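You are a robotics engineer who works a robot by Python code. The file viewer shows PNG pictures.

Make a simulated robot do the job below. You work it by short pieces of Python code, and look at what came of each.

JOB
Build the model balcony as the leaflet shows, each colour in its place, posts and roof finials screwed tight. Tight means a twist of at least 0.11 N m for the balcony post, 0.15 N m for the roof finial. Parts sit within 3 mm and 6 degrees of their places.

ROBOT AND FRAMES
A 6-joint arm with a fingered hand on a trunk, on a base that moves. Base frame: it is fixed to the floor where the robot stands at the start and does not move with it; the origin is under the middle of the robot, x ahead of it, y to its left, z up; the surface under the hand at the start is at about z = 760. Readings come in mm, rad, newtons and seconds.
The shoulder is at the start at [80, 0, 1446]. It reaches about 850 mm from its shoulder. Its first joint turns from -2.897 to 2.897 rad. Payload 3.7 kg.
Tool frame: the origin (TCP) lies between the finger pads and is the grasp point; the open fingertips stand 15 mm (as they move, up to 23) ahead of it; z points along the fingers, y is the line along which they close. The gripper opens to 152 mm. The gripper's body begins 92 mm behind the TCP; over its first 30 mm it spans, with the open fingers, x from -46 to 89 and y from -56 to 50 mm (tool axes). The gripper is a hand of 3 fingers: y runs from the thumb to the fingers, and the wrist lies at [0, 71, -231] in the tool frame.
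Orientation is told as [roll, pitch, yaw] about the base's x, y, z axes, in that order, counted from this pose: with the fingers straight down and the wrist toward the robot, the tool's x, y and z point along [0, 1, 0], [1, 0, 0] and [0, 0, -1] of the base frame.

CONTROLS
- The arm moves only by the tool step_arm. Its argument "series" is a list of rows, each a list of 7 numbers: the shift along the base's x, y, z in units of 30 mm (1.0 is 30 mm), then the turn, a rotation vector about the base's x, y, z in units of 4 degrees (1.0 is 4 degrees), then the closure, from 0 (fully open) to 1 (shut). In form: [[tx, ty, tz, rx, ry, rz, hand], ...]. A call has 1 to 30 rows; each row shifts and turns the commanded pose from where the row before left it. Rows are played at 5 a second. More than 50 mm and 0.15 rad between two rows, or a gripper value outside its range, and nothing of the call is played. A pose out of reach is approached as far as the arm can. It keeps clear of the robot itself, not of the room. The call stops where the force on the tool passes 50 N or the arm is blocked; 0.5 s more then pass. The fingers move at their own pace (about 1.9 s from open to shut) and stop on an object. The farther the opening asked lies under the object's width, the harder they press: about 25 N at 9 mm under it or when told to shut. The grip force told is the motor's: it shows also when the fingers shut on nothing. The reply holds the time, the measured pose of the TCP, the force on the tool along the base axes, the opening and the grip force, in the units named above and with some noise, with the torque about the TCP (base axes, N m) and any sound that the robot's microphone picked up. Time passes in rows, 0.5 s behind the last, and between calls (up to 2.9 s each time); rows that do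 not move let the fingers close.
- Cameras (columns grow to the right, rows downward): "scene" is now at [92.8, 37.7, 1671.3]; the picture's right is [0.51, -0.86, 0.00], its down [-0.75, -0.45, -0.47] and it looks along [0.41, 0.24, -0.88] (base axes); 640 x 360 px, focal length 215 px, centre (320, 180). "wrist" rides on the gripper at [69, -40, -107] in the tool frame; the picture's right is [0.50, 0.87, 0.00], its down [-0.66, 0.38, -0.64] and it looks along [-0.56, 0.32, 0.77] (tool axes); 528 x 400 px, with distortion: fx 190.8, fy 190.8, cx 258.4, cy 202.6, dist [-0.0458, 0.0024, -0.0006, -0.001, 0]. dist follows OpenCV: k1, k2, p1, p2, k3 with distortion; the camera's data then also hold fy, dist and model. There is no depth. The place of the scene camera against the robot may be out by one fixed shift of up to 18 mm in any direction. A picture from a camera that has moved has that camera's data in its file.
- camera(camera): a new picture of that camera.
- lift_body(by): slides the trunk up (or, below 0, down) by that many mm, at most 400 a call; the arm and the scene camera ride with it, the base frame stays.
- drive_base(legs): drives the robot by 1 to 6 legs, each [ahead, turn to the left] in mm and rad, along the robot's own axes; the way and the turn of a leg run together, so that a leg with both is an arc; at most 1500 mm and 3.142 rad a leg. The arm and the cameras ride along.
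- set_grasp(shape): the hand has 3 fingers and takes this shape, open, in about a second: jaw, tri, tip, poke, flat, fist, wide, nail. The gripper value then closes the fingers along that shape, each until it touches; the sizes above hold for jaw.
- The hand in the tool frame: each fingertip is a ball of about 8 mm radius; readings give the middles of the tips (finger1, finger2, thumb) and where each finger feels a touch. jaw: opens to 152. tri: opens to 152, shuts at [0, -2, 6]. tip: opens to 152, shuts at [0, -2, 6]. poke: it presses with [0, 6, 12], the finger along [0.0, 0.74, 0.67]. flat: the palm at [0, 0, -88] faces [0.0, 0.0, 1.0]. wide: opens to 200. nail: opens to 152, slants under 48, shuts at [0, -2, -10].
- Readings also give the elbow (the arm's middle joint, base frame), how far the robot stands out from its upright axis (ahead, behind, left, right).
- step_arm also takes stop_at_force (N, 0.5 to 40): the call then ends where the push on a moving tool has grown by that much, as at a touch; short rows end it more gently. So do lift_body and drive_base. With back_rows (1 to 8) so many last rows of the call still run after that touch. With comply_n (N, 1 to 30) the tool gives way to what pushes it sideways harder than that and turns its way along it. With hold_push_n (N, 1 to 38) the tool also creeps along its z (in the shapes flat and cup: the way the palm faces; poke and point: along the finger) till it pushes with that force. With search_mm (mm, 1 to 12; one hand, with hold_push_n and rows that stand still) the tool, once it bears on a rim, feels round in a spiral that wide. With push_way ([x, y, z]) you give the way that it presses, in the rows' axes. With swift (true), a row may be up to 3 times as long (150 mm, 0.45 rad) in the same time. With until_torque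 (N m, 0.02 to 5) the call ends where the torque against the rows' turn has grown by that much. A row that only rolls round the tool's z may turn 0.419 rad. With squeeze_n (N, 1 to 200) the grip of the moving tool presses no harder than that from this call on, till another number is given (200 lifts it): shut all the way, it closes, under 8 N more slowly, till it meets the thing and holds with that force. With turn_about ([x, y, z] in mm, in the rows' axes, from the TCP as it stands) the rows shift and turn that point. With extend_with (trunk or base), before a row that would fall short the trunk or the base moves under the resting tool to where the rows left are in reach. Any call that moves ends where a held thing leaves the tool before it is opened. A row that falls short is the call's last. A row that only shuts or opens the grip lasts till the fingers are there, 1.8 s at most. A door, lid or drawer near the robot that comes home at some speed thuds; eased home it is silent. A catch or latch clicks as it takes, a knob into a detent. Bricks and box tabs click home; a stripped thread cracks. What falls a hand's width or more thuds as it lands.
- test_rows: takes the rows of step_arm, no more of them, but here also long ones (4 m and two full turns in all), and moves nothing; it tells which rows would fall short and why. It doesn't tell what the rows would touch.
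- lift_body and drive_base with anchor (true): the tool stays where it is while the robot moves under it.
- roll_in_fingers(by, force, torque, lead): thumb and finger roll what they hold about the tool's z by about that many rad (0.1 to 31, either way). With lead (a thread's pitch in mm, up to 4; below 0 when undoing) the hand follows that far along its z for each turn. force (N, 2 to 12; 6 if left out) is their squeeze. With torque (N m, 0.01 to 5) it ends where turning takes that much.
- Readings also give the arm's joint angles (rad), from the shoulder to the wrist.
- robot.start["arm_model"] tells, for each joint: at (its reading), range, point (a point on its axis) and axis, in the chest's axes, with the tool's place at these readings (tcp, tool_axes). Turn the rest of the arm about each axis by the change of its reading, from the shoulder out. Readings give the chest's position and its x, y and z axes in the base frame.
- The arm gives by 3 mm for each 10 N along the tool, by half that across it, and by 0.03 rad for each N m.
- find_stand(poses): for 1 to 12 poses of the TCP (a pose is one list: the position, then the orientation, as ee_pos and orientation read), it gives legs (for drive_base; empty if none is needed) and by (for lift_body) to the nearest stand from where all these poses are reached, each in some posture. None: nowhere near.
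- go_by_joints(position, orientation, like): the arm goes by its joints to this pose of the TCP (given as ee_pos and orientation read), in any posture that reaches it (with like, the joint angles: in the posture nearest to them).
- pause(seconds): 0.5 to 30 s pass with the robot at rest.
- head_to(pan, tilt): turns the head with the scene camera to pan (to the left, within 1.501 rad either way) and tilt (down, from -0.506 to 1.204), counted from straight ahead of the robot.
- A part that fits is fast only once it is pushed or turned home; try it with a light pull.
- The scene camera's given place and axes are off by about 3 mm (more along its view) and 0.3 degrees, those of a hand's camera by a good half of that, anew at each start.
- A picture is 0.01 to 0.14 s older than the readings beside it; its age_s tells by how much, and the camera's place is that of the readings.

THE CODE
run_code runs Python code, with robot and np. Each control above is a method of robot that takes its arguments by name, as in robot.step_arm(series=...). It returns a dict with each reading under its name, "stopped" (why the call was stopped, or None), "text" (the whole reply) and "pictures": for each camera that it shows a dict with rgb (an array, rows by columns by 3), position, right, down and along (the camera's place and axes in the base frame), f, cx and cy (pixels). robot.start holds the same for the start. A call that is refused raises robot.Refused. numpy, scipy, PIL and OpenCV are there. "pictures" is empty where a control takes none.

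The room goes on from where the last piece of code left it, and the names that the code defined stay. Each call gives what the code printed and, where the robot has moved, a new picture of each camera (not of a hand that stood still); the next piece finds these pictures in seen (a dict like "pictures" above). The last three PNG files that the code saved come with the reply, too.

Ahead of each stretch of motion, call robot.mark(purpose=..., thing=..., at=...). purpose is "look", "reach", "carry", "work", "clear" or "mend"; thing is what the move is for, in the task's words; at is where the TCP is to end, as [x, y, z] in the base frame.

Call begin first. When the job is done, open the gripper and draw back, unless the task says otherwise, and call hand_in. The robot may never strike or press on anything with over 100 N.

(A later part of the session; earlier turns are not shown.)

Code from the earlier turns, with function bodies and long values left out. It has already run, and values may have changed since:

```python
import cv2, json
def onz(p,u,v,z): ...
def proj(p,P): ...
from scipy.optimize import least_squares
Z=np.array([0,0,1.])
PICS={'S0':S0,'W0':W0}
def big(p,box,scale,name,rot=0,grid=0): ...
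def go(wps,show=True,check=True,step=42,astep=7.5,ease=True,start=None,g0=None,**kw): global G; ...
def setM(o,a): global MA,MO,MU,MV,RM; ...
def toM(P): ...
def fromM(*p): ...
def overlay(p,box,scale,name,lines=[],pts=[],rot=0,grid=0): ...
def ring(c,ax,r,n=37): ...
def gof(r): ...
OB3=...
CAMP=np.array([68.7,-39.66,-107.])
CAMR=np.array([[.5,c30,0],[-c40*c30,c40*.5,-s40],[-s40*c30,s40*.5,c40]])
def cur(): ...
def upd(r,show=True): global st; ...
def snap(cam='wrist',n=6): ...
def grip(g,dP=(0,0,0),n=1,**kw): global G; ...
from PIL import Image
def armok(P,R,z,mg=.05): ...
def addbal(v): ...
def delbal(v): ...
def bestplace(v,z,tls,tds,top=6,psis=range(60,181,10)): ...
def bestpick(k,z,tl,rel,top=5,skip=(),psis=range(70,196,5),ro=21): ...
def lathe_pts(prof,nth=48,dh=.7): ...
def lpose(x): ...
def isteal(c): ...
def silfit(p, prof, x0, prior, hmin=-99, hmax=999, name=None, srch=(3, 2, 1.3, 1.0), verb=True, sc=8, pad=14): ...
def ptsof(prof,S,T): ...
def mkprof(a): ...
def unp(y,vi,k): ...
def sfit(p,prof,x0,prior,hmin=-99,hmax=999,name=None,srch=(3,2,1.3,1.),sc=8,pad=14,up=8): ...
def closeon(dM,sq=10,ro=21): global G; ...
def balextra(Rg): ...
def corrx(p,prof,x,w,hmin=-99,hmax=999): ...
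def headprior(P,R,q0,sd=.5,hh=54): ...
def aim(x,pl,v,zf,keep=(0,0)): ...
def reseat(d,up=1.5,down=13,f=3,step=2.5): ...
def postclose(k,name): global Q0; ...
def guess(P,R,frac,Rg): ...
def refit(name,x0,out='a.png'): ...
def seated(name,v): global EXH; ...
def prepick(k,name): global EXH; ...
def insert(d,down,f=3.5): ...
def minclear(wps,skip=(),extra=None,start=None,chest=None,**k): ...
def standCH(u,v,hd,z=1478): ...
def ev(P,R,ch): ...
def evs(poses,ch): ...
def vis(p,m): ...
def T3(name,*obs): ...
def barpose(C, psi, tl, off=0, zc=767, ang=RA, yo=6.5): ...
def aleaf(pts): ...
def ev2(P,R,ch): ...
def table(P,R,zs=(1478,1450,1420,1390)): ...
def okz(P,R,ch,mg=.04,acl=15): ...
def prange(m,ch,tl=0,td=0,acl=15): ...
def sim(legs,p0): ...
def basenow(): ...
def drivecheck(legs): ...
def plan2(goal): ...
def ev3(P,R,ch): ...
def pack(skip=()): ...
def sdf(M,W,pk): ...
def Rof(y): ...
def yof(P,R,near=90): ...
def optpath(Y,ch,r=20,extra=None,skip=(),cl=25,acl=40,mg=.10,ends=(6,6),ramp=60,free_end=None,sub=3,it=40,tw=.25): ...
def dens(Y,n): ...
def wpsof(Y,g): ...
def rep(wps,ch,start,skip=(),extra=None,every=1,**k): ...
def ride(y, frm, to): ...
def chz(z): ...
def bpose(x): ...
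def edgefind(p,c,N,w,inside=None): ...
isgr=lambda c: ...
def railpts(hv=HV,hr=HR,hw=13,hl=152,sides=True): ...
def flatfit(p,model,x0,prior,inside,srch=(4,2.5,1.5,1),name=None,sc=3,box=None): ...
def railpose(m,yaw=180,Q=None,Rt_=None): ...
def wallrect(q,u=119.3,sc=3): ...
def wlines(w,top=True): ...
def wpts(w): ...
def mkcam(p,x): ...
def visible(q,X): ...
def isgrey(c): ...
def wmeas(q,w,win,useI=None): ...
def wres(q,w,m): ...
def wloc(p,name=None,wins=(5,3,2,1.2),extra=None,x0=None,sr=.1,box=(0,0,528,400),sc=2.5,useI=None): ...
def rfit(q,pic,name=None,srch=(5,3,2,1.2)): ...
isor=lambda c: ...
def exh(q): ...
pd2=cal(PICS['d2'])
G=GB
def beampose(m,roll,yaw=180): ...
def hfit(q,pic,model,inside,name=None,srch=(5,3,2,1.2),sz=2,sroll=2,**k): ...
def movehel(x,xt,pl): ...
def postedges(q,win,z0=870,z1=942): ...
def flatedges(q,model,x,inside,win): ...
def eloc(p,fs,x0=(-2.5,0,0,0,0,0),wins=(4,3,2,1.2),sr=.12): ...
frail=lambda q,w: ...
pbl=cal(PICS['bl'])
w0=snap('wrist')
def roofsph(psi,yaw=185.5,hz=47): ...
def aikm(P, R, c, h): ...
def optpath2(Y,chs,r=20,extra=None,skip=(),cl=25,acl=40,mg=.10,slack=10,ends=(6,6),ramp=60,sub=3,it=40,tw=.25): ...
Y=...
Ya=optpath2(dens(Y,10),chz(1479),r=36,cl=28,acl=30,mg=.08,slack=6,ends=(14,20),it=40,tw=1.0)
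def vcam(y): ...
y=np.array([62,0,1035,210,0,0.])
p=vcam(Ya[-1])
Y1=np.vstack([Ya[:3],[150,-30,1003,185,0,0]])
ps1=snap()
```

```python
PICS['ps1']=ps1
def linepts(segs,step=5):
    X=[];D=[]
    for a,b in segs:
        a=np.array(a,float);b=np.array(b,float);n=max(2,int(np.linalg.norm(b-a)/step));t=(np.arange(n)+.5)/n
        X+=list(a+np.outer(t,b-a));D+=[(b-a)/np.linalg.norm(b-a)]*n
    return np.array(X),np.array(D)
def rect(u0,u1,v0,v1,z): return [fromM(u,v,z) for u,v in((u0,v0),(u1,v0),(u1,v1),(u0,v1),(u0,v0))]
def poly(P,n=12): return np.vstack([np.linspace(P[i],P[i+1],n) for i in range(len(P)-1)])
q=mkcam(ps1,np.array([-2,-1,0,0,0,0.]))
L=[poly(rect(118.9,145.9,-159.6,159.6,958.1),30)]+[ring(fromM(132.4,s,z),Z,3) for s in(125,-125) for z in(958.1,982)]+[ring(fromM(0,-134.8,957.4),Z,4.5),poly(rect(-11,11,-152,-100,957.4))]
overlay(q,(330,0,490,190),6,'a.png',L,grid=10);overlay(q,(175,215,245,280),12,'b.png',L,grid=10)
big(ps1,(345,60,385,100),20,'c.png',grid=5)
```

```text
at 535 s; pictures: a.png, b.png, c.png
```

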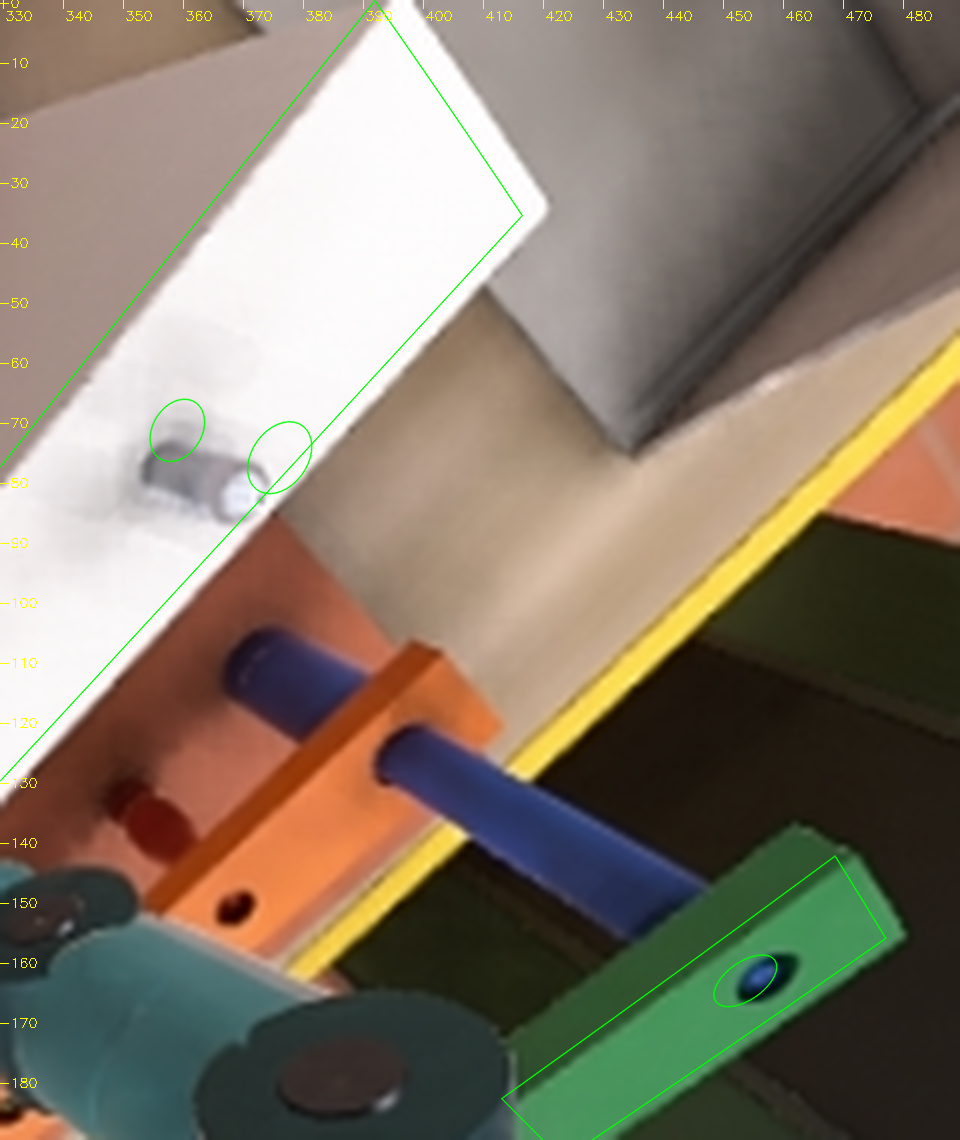

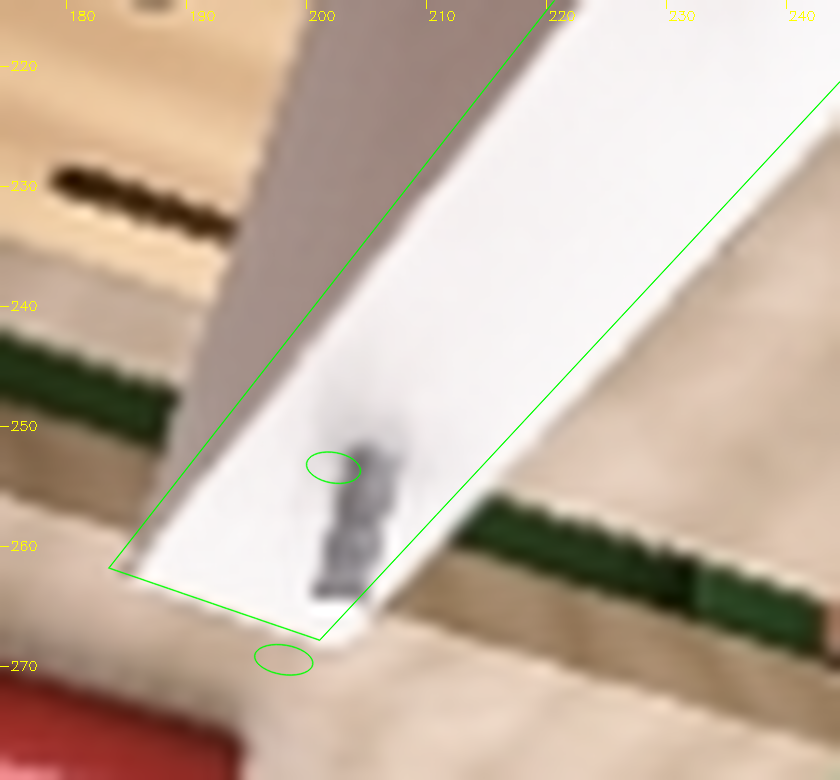

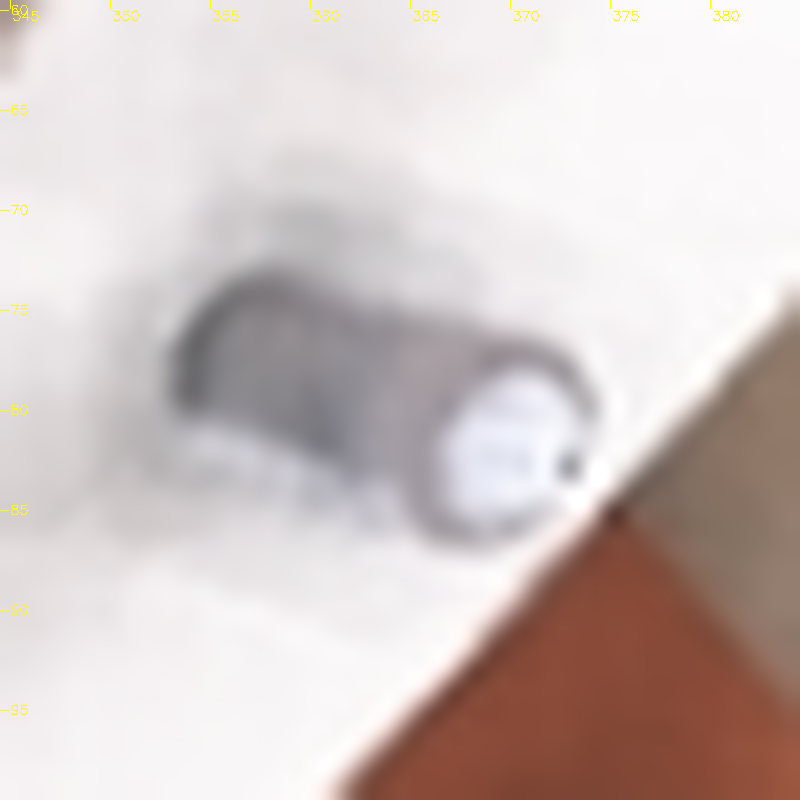

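```python
def fingmask(p):
    im=p['rgb'].astype(float);m=isteal(im).astype(np.uint8);return cv2.dilate(m,np.ones((7,7),np.uint8))>0
def edges(q,X,D,w,mask=None):
    c=np.nan_to_num(proj(q,X));T=np.nan_to_num(proj(q,X+.3*D))-c;T/=np.linalg.norm(T,axis=1)[:,None]+1e-9;N=np.c_[T[:,1],-T[:,0]]
    tg,ok=edgefind(q,c,N,w);ok&=((X-q['position'])@q['along'])>.45*np.linalg.norm(X-q['position'],axis=1)
    if mask is not None:
        i=np.clip(np.round(c).astype(int),0,[527,399]);ok&=~mask[i[:,1],i[:,0]]
    return tg,N,ok
def walltop(ub=145.9,uf=118.9,hv=159.6,z=958.1):
    c=rect(uf,ub,-hv,hv,z);XS=[linepts([(c[i],c[i+1])],s) if 0 else None for i,s in zip(range(4),(3,5,3,5))]
    X=[];D=[];K=[]
    for i,n in enumerate((8,64,8,64)):
        t=(np.arange(n)+1)/(n+1);X+=list(c[i]+np.outer(t,c[i+1]-c[i]));D+=[(c[i+1]-c[i])/np.linalg.norm(c[i+1]-c[i])]*n;K+=[i]*n
    return np.array(X),np.array(D),np.array(K)
x=np.array([-1,1,0,0,0,0,145.9]);mk=fingmask(ps1)
for w in (4,3,2,1.2):
    X,D,K=walltop(x[6]);tg,N,ok=edges(mkcam(ps1,x),X,D,w,mk)
    def f(x):
        q=mkcam(ps1,x);b=(proj(q,fromM(0,-134.8,957.4))[0]-[457.2,162.4])/.7
        return np.r_[((proj(q,walltop(x[6])[0][ok])-tg[ok])*N[ok]).sum(1)/.6,b,x[:3]/[3,3,1.2],x[3:6]/.12]
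    o=least_squares(f,x,loss='soft_l1',f_scale=.6);x=o.x
print(np.round(x,2),{k:(int((K[ok]==k).sum()),round(float(o.fun[:ok.sum()][K[ok]==k].mean()*.6),2)) for k in range(4)},np.round(o.fun[-8:],1))
q=mkcam(ps1,x);qs1=q
def studfit(q,base,top):
    f=lambda s:np.r_[proj(q,fromM(s[0],s[1],958.1))[0]-base,proj(q,fromM(s))[0]-top];o=least_squares(f,[131,0,976.]);print(np.round(o.x,1),np.round(o.fun,1));return o.x
sR=studfit(q,[357.4,78.3],[369.5,81.7]);sL=studfit(q,[205.6,252.6],[202.6,265.0])
L=[poly(rect(118.9,x[6],-159.6,159.6,958.1),30)]+[ring(fromM(s[0],s[1],z),Z,3) for s in(sL,sR) for z in(958.1,s[2])]+[ring(fromM(0,-134.8,957.4),Z,4.5),poly(rect(-11,11,-152,-100,957.4))]
overlay(q,(330,0,490,190),6,'a.png',L,grid=10);overlay(q,(175,215,245,280),12,'b.png',L,grid=10)
```

```text
[ -0.3   0.8  -1.3   0.   -0.    0.2 146.2] {0: (7, 0.01), 1: (64, -0.01), 2: (8, 0.06), 3: (48, -0.01)} [ 0.3  0.6 -0.1  0.3 -1.1  0.3 -0.1  1.5]
[ 132.  -119.9  975.9] [ 0.1 -0.3 -0.1  0.3]
[132.3 120.  976.7] [ 0.  0. -0. -0.]
at 535 s; pictures: a.png, b.png
```

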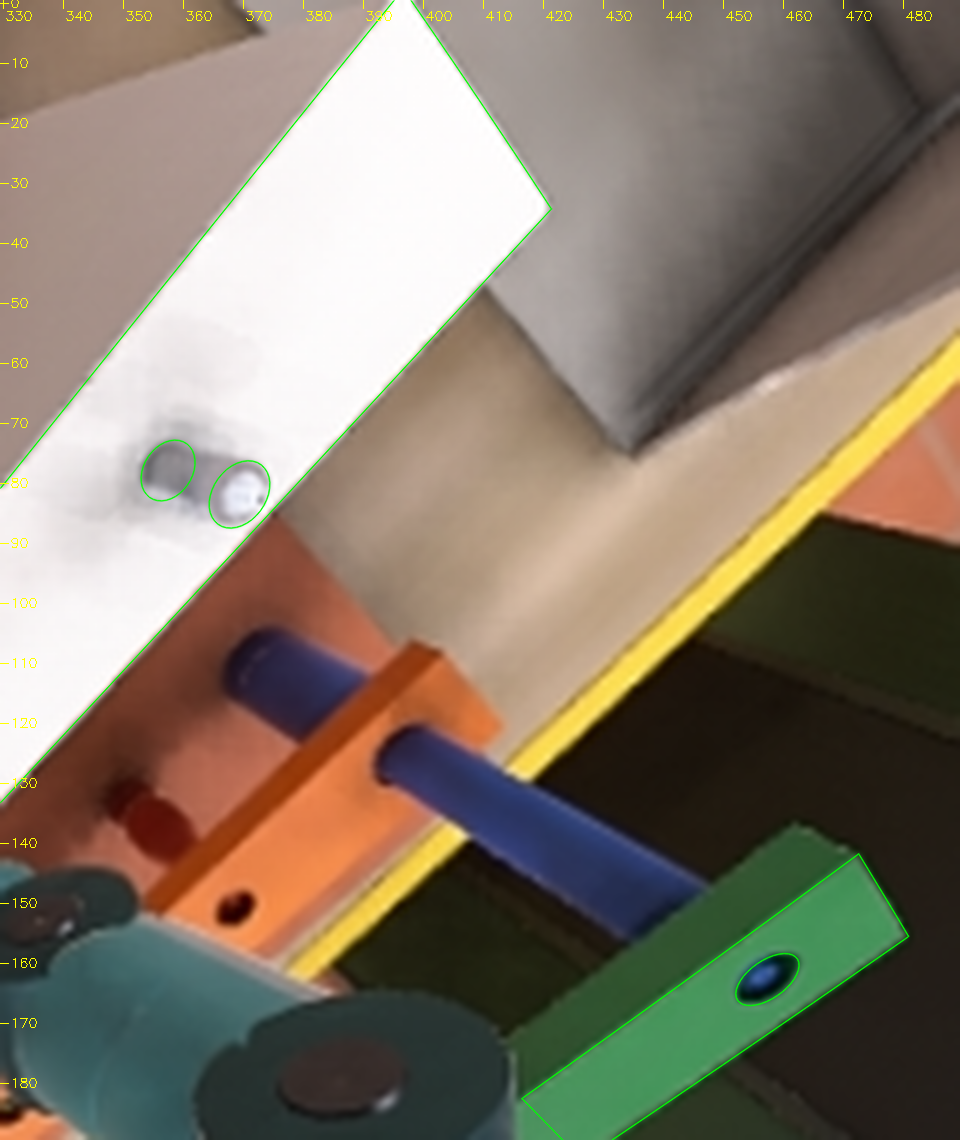

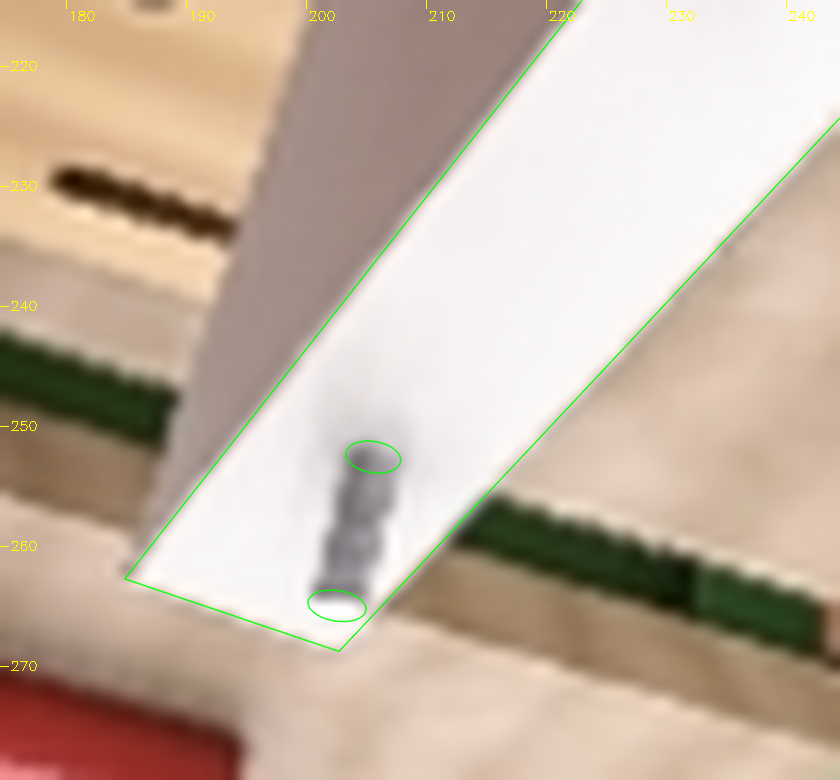

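```python
OB3['wsL']=('c',(132.2,120),3.2,950,976.5);OB3['wsR']=('c',(132.2,-120),3.2,950,976.5)
for pt in((72,10),(70.5,100),(74,205),(75,222),(84,330)):print(pt,toM(onz(q,*pt,759)))
overlay(q,(100,0,280,160),6,'a.png',[poly([fromM(286.1+16*(a*np.cos(.096)-b*np.sin(.096)),-70.7+16*(a*np.sin(.096)+b*np.cos(.096)),820) for a,b in((1,1),(1,-1),(-1,-1),(-1,1),(1,1))])],grid=10)
print('hole',toM(onz(q,208,124,767)),'eave corner',toM(onz(q,110.5,100,764)))
```

```text
(72, 10) [431.2   9.7 759. ]
(70.5, 100) [423. 141. 759.]
(74, 205) [404.8 417.1 759. ]
(75, 222) [400.2 488.7 759. ]
(84, 330) [ 329.8 1631.6  759. ]
hole [206.9  43.5 767. ] eave corner [360.4  99.8 764. ]
at 535 s; pictures: a.png
```

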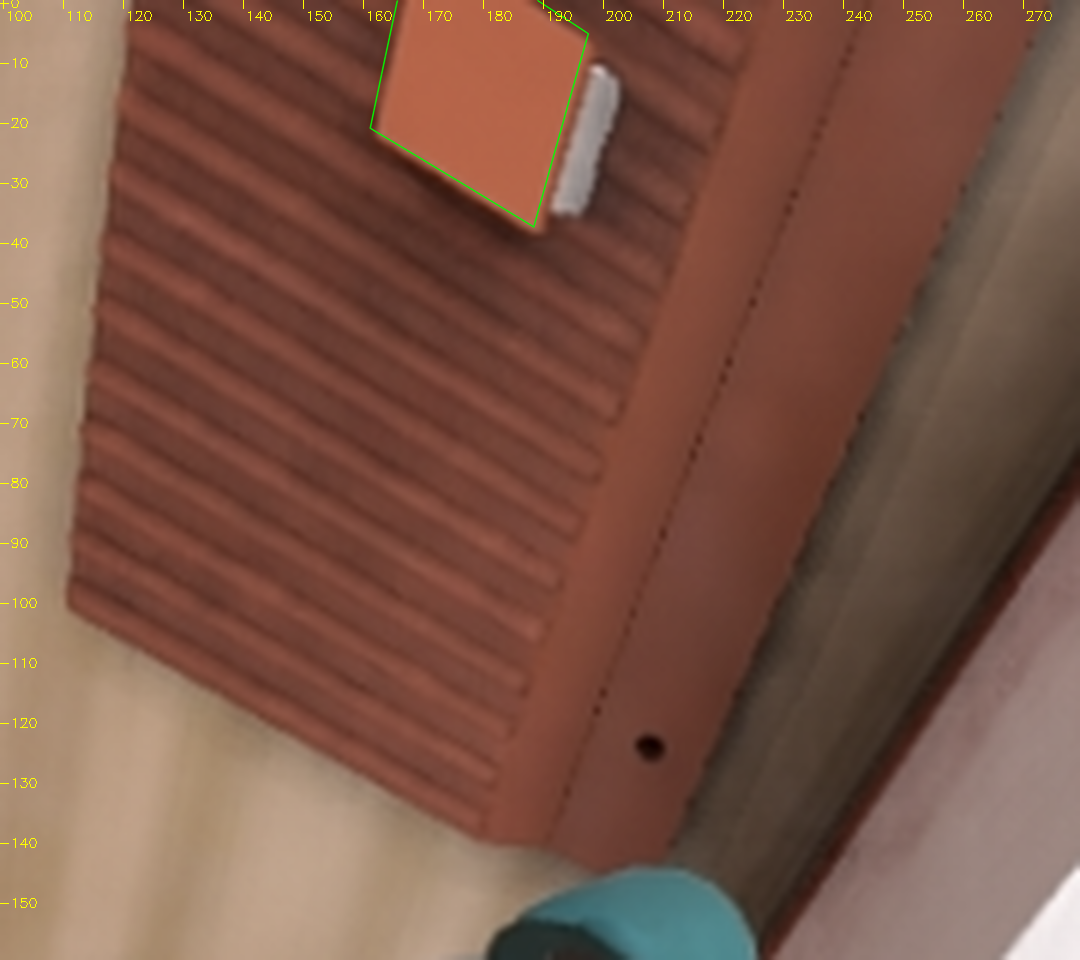

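```python
Y2=Ya[3:].copy();Y2[-1]=[286.5,-70.5,858,35,0,0]
r=go(wpsof(Y2,gof(36)),astep=8)
pch=snap();PICS['pch']=pch;big(pch,(0,0,528,400),2.2,'a.png',grid=40)
```

```text
t 539.8 M [286.5 -70.1 857.3] F [-0.4 -0.1  0.4] T [-0.04, -0.01, 0.01] w 56.2 gf 0.2 stop: None
    fingertips: [[31.0, 18.3, 6.0], [-30.9, 17.8, 5.6], [-0.6, -36.0, 6.1]]
at 540 s; pictures: scene, wrist, a.png
```

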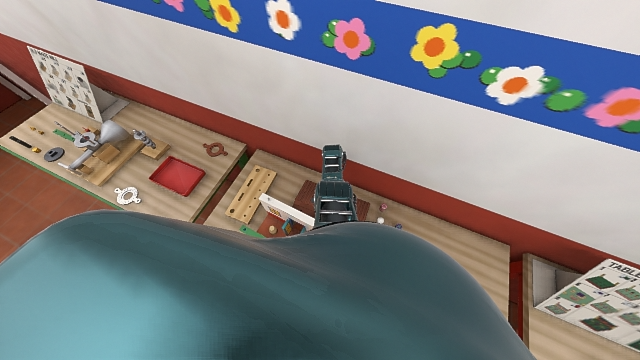

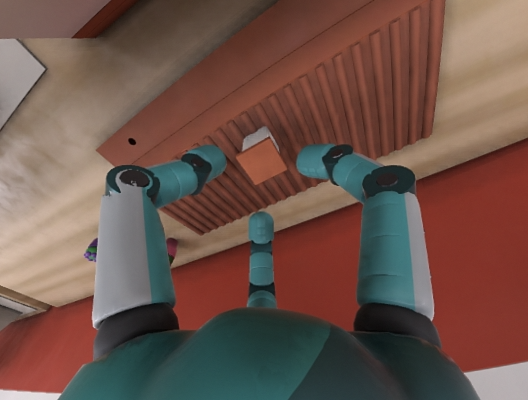

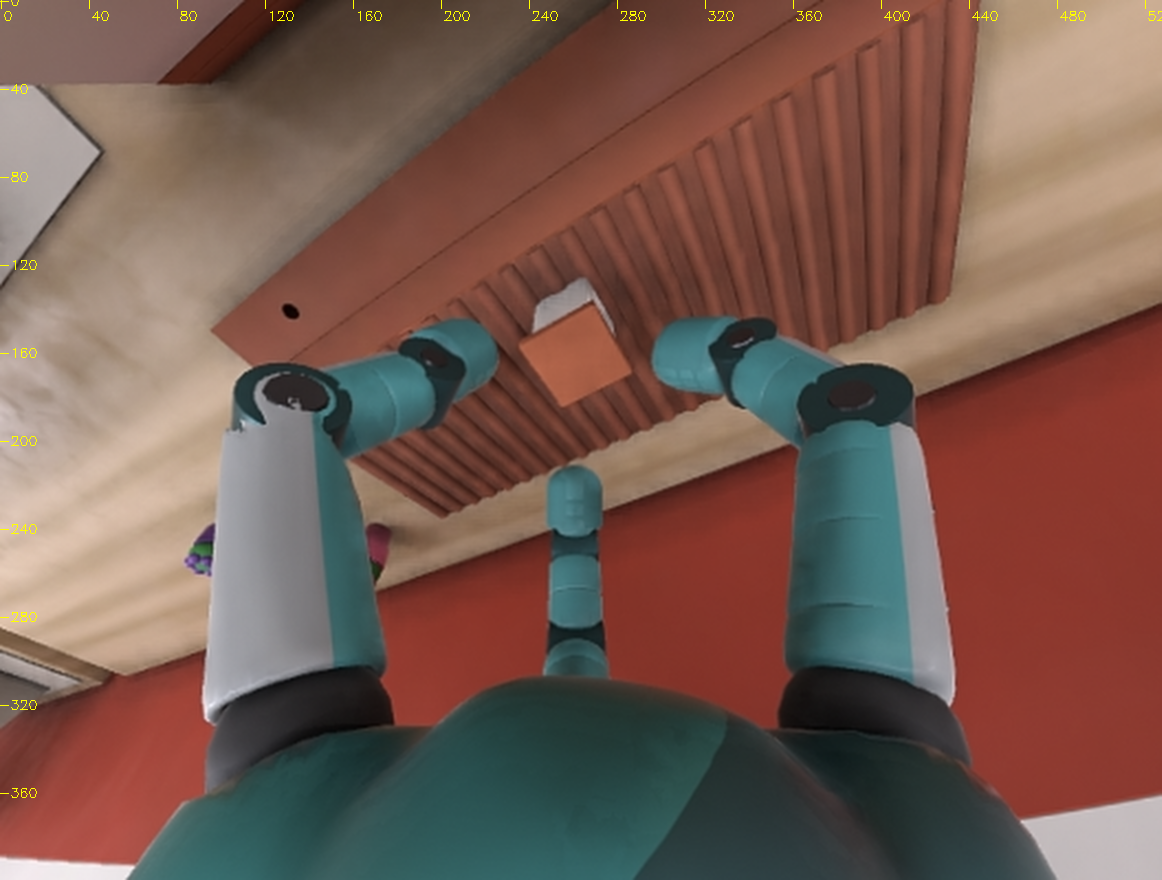

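```python
big(pch,(225,115,300,195),13,'a.png',grid=5);big(pch,(88,120,150,175),14,'b.png',grid=5)
big(pd2,(425,172,472,220),18,'c.png',grid=5)
```

```text
at 540 s; pictures: a.png, b.png, c.png
```

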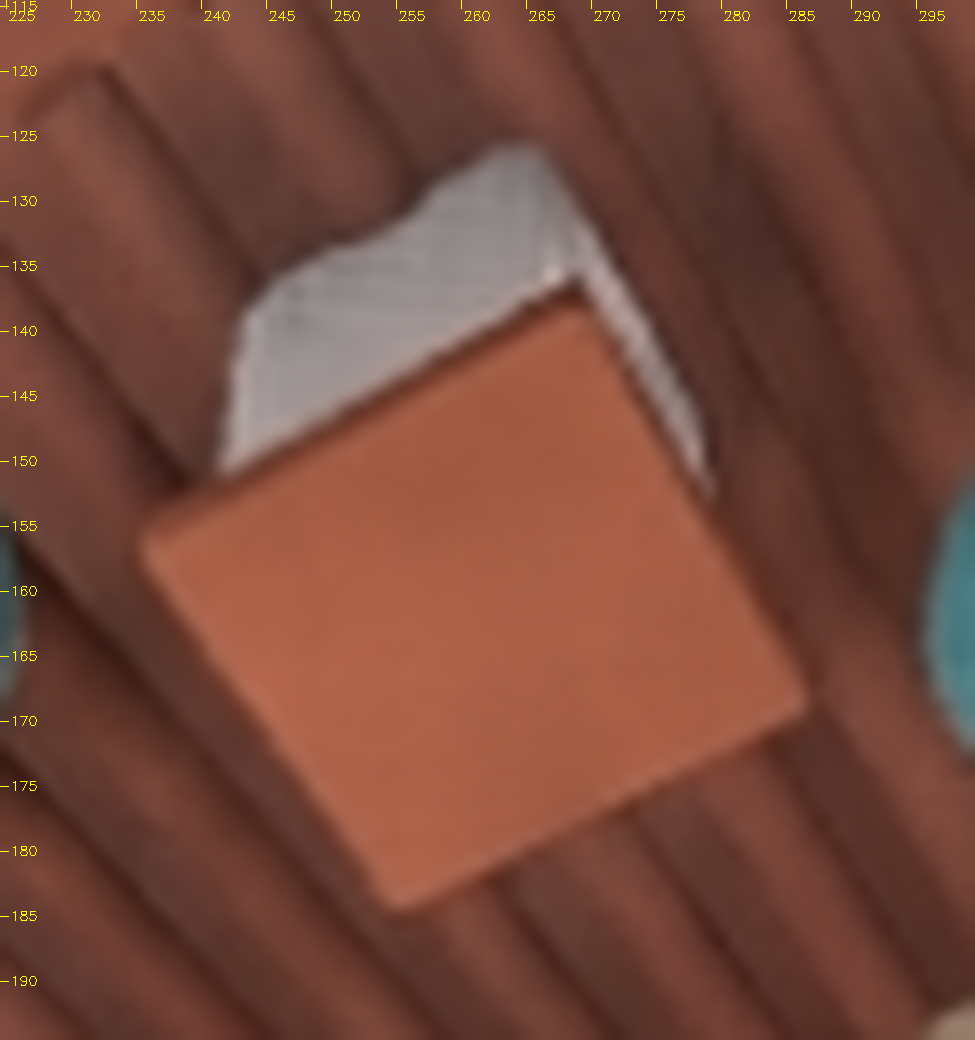

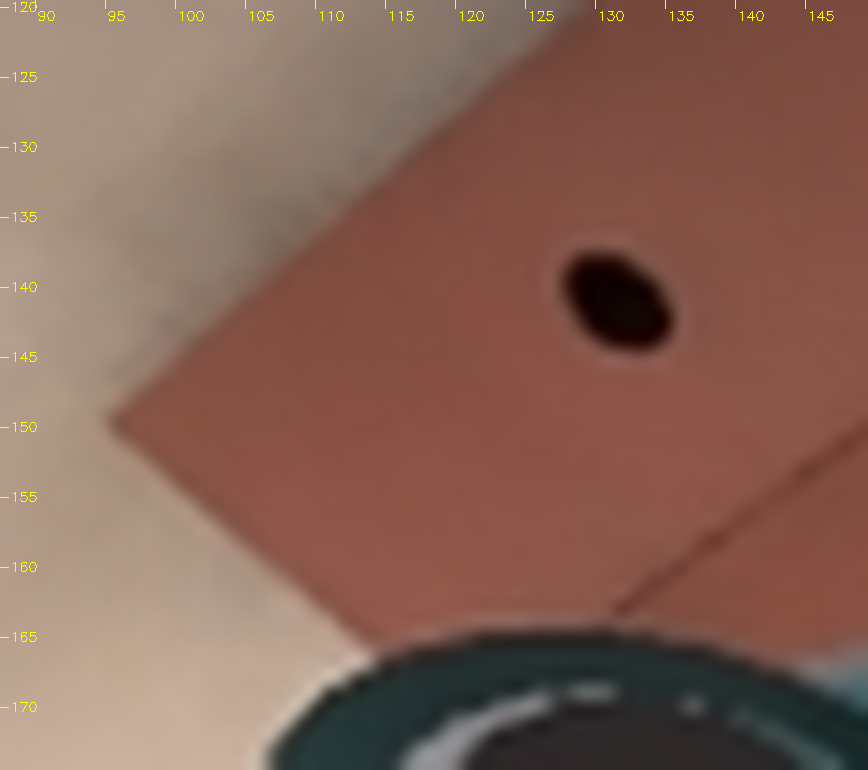

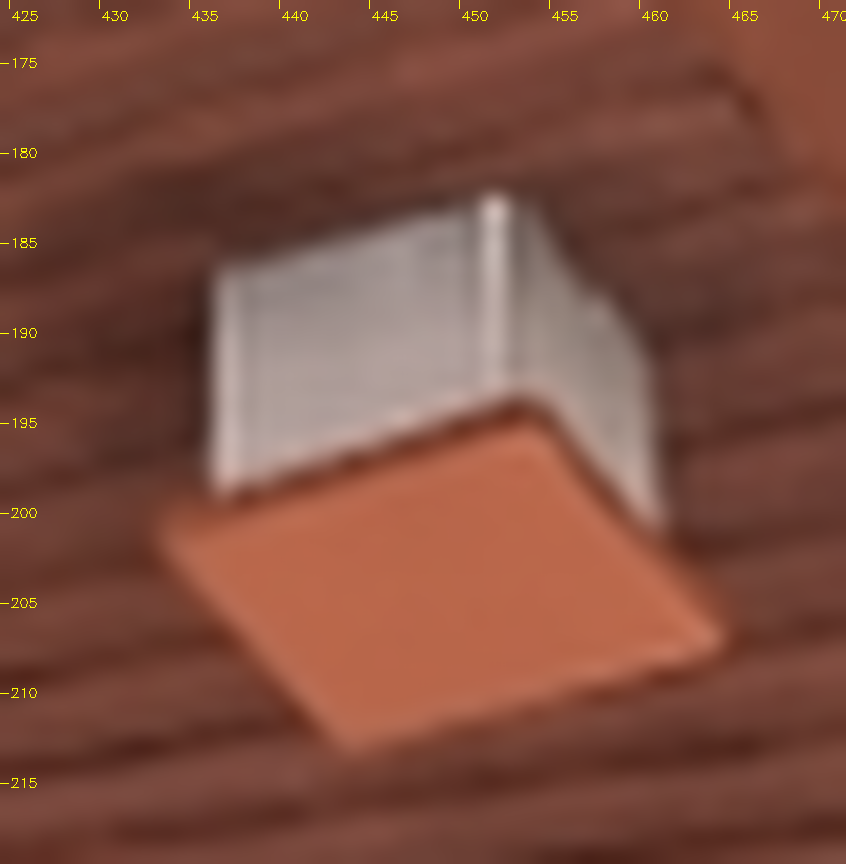

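```python
def darkc(p,x,y,R_=7):
    x0,y0=int(round(x)),int(round(y));a=p['rgb'][y0-R_:y0+R_+1,x0-R_:x0+R_+1,0].astype(float);bg=np.median(np.r_[a[0],a[-1],a[:,0],a[:,-1]]);lo=a.min()
    w=np.clip((bg*.85-a)/(bg*.85-lo*1.0-.15*(bg-lo)),0,1);yy,xx=np.mgrid[-R_:R_+1,-R_:R_+1];return np.array([x0+(w*xx).sum()/w.sum(),y0+(w*yy).sum()/w.sum()]),(a<(bg+lo)/2).sum()
hR1,a1=darkc(pch,131.6,141);hR2,a2=darkc(pd2,453,115,6);hL,a3=darkc(ps1,208,124,5);hR3,a4=darkc(pbl,515,184,8);print(hR1,a1,hR2,a2,hL,a3,hR3,a4)
def rw(x,a,b,z):  # roof frame: origin chimney centre, a toward flange
    t=np.radians(x[2]);return fromM(x[0]+a*np.cos(t)-b*np.sin(t),x[1]+a*np.sin(t)+b*np.cos(t),z)
def f(x):
    hc,zc,ah,zh,bo=x[3:8];cams=[mkcam(p,np.r_[x[8+6*i:14+6*i]]) for i,p in enumerate((pch,pd2,pbl))];c1,c2,c4=cams;c3=qs1
    A,B,C,D=rw(x,hc,hc,zc),rw(x,hc,-hc,zc),rw(x,-hc,-hc,zc),rw(x,-hc,hc,zc);HR_,HL_=rw(x,ah,120+bo,zh),rw(x,ah,-120+bo,zh)
    r=[proj(c1,[A,B,C,D,HR_])-[(235.3,156.3),(269.2,137.7),(286.9,168.8),(255,185),hR1],proj(c2,[A,B,C,D,HR_])-[(453.9,194.9),(465.2,207.3),(443.8,213.3),(433.2,201.5),hR2],proj(c3,[B,C,HL_])-[(189,38),(162,21.5),hL],proj(c4,HR_)-hR3]
    return np.r_[np.concatenate([a.ravel() for a in r])/.4,(x[8:].reshape(3,6)/[1.5,1.5,1.2,.12,.12,.12]).ravel(),bo/1]
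o=least_squares(f,np.r_[286,-71,185,16,820,69,767,0,np.zeros(18)]);xr=o.x;print(np.round(xr[:8],1),np.round(xr[8:].reshape(3,6),1),np.round(o.fun[:28],1),np.round(np.sqrt(np.diag(np.linalg.inv(o.jac.T@o.jac)))[:8],2))
qch=mkcam(pch,xr[8:14]);qd2=mkcam(pd2,xr[14:20])
def toR(P,x=xr): m=toM(P);t=np.radians(x[2]);d=m[:2]-x[:2];return np.round([d[0]*np.cos(t)+d[1]*np.sin(t),-d[0]*np.sin(t)+d[1]*np.cos(t),m[2]],1)
print('flange corner',toR(onz(qch,95,149.7,xr[6])),'fold',toR(onz(qch,131,163.3,xr[6])),toR(onz(qch,372,0,xr[6])),'edge',toR(onz(qch,272,3,xr[6])))
for hb in (13,14):
    L=[poly([rw(xr,a*hb,b*hb,z) for a,b in((1,1),(1,-1),(-1,-1),(-1,1),(1,1))]) for z in(778,)]+[[rw(xr,a*hb,b*hb,z) for z in(778,815)] for a,b in((1,1),(1,-1),(-1,-1),(-1,1))]+[poly([rw(xr,a*xr[3],b*xr[3],xr[4]) for a,b in((1,1),(1,-1),(-1,-1),(-1,1),(1,1))])]
    if hb==13:overlay(qch,(225,115,300,195),11,'a.png',L,grid=5);overlay(qd2,(425,172,472,220),16,'c.png',L,grid=5)
overlay(qch,(120,130,145,152),25,'b.png',[ring(rw(xr,xr[5],120+xr[7],xr[6]),Z,r_) for r_ in(3,4.5)],grid=5)
```

```text
[131.6 141.1] 39 [452.8 114.5] 22 [208.  124.1] 15 [514.7 184.3] 39
[285.1 -70.3 184.9  15.9 820.5  68.5 768.    0.2] [[-0.6 -3.5 -0.4  0.  -0.1 -0. ]
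 [-0.9  0.4 -0.3  0.   0.  -0. ]
 [-0.6  0.1  0.   0.   0.  -0. ]] [-0.6  1.1  0.3 -0.2 -0.2  0.5 -0.1 -1.5  0.1  0.1  1.2 -0.  -0.2  0.2 -0.6 -0.7 -0.1  0.  -0.   0.4 -0.5  0.4 -0.5  0.   0.5 -0.1  0.  -0.1] [0.5 0.3 0.2 0.1 1.2 0.6 1.  0.5]
flange corner [ 84.2 164.9 768. ] fold [ 51.6 143.9 768. ] [  51.7 -124.2  768. ] edge [ 85.6 -58.6 768. ]
at 540 s; pictures: a.png, c.png, b.png
```

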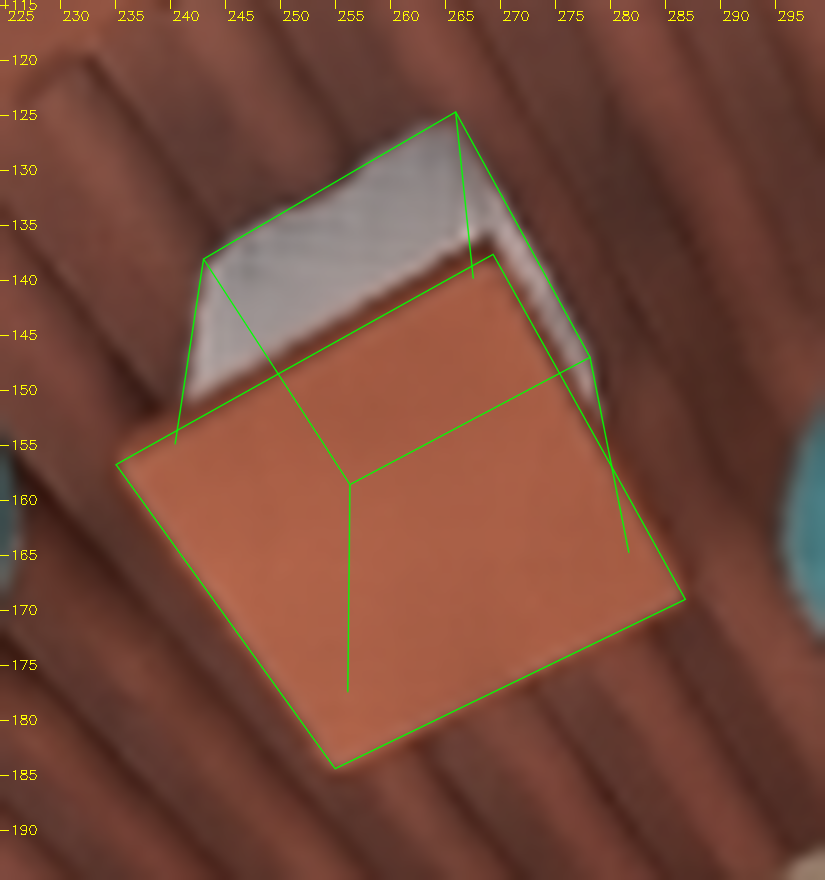

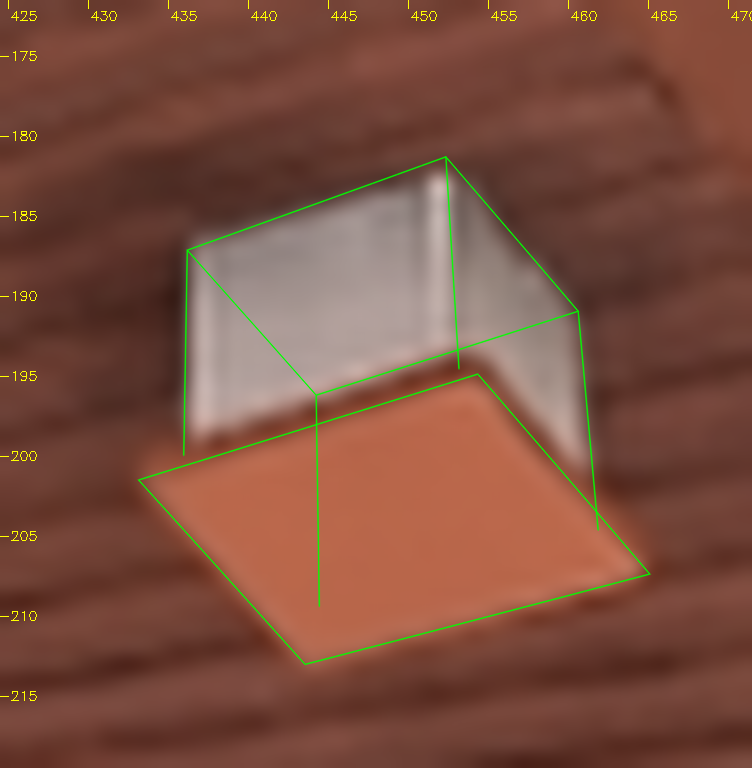

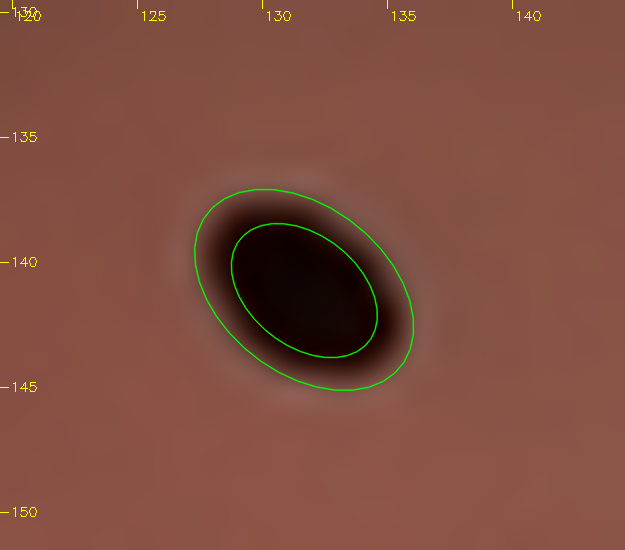

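```python
r=upd(robot.lift_body(by=-46.5))
pcg=snap(n=3)
def capfit(p,x0,name=None):
    Q=[];D=[]
    for s in np.linspace(-13,13,12):
        Q+=[[16,s,0],[-16,s,0],[s,16,0],[s,-16,0]];D+=[[0,1,0],[0,1,0],[1,0,0],[1,0,0]]
    return np.array(Q,float),np.array(D,float)
qq=mkcam(pcg,xr[8:14])
overlay(qq,(170,120,350,290),5,'a.png',[poly([rw(xr,a*xr[3],b*xr[3],xr[4]) for a,b in((1,1),(1,-1),(-1,-1),(-1,1),(1,1))])],grid=10)
```

```text
t 541.0 M [286.1 -70.  811. ] F [ 0.1  0.2 -0.2] T [-0.01, 0.04, 0.01] w 56.2 gf 0.0 stop: None
    fingertips: [[31.0, 18.3, 6.0], [-30.9, 17.8, 5.6], [-0.6, -36.0, 6.1]]
at 541 s; pictures: scene, wrist, a.png
```

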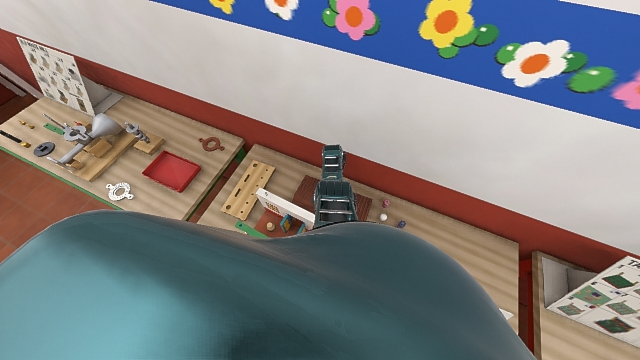

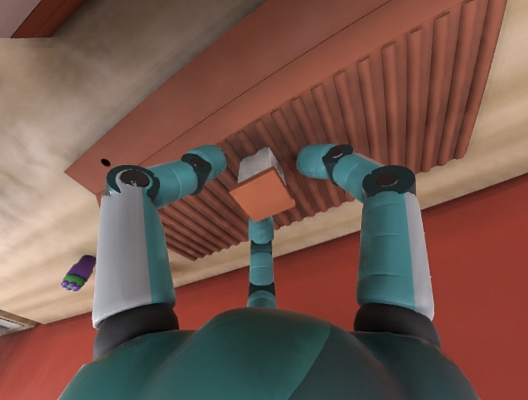

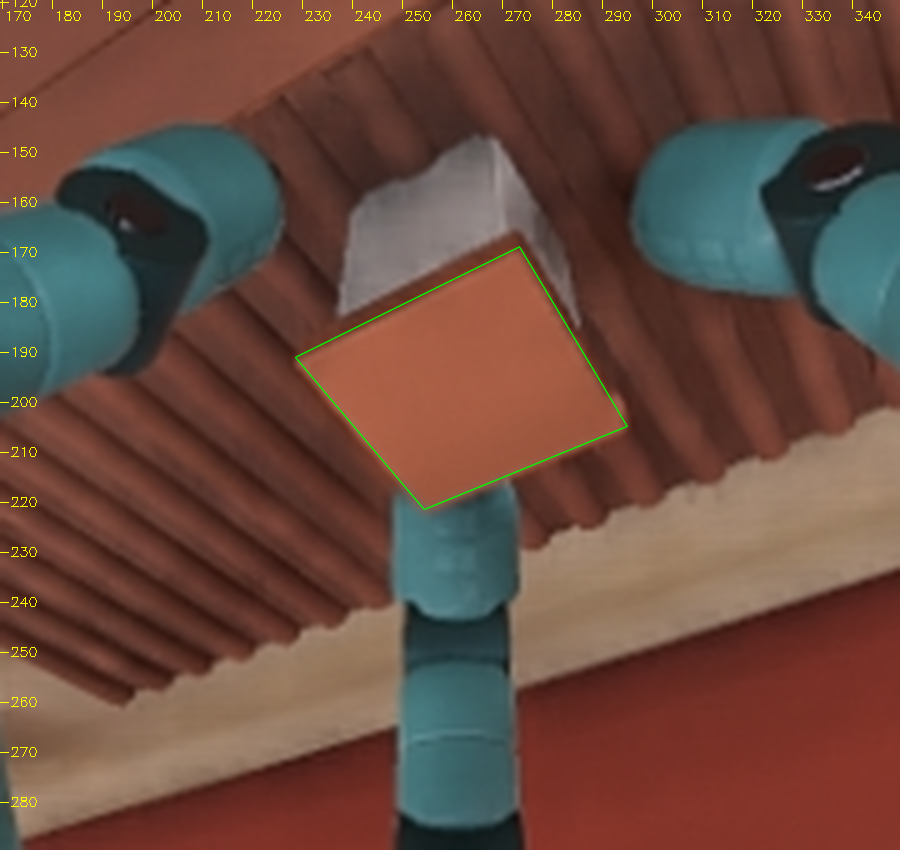

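```python
PICS['pcg']=pcg
GR=gof(18.5)
r=grip(GR,dP=RM@np.array([-.4,.5,0]),n=2,squeeze_n=22)
pcc=snap(n=4);PICS['pcc']=pcc;qq=mkcam(pcc,xr[8:14])
overlay(qq,(170,120,350,290),5,'a.png',[poly([rw(xr,a*xr[3],b*xr[3],xr[4]) for a,b in((1,1),(1,-1),(-1,-1),(-1,1),(1,1))])],grid=10)
print(darkc(pcg,105.5,162.5),darkc(pcc,105.5,162.5))
```

```text
t 543.0 M [285.  -69.1 811.5] F [ 0.5  0.  -0.1] T [-0.0, -0.03, -0.03] w 30.6 gf 15.8 stop: None
    mean force: [0.03, 0.1, 0.13] | fingertips: [[16.8, 9.8, 4.0], [-18.8, 11.2, 4.9], [0.2, -20.5, 4.9]] | touch: [[12.6, 7.4, 4.1], [-16.3, 6.0, 4.5], [-2.7, -17.3, 4.8]]
(array([105.7, 162.5]), np.int64(51)) (array([105.5, 163.6]), np.int64(51))
at 543 s; pictures: scene, wrist, a.png
```

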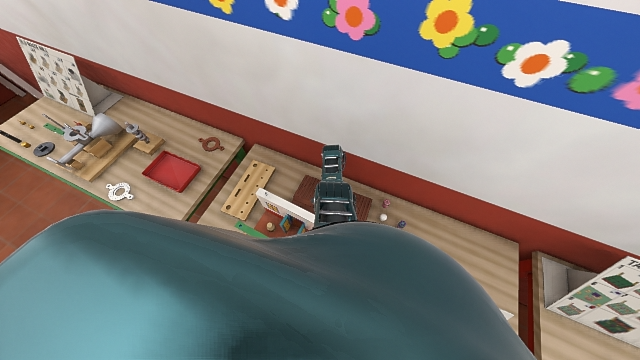

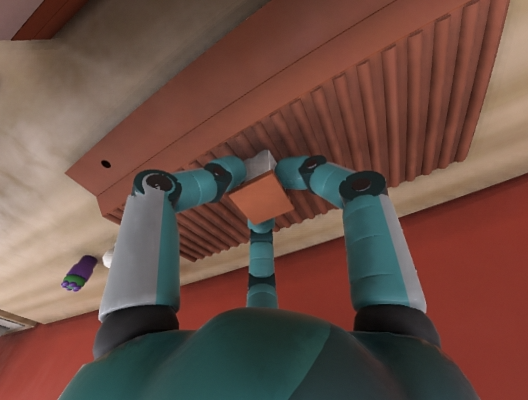

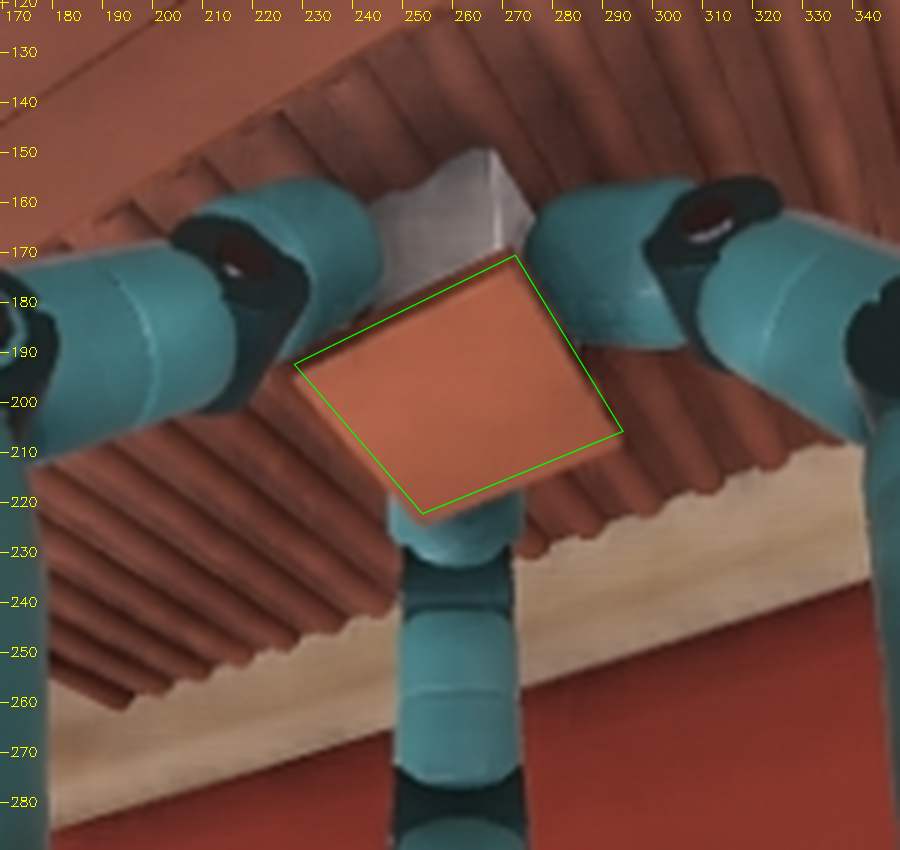

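```python
robot.mark(purpose='carry',thing='roof',at=fromM(63.7,0,1010).tolist())
r=upd(robot.lift_body(by=46.5))
pcl=snap(n=4);PICS['pcl']=pcl
print(darkc(pcc,105.5,163.6),darkc(pcl,105.5,163.6,9))
d=np.abs(pcl['rgb'].astype(int)-pcc['rgb'].astype(int))
a=np.dstack([pcc['rgb'][...,0],pcl['rgb'][...,0],pcl['rgb'][...,0]]);Image.fromarray(cv2.resize(a,None,fx=2.2,fy=2.2,interpolation=cv2.INTER_CUBIC)).save('a.png')
```

```text
t 544.2 M [285.7 -69.7 860.1] F [ 0.9  0.8 -3.1] T [-0.01, -0.01, -0.02] w 30.8 gf 21.8 stop: None
    fingertips: [[15.6, 8.3, 3.6], [-18.8, 11.2, 4.9], [0.2, -20.5, 4.9]] | touch: [[10.6, 6.2, 3.6], [-15.7, 6.2, 5.6], [-3.8, -16.3, 5.4]]
(array([105.5, 163.6]), np.int64(52)) (array([106.8, 163.4]), np.int64(47))
at 544 s; pictures: scene, wrist, a.png
```

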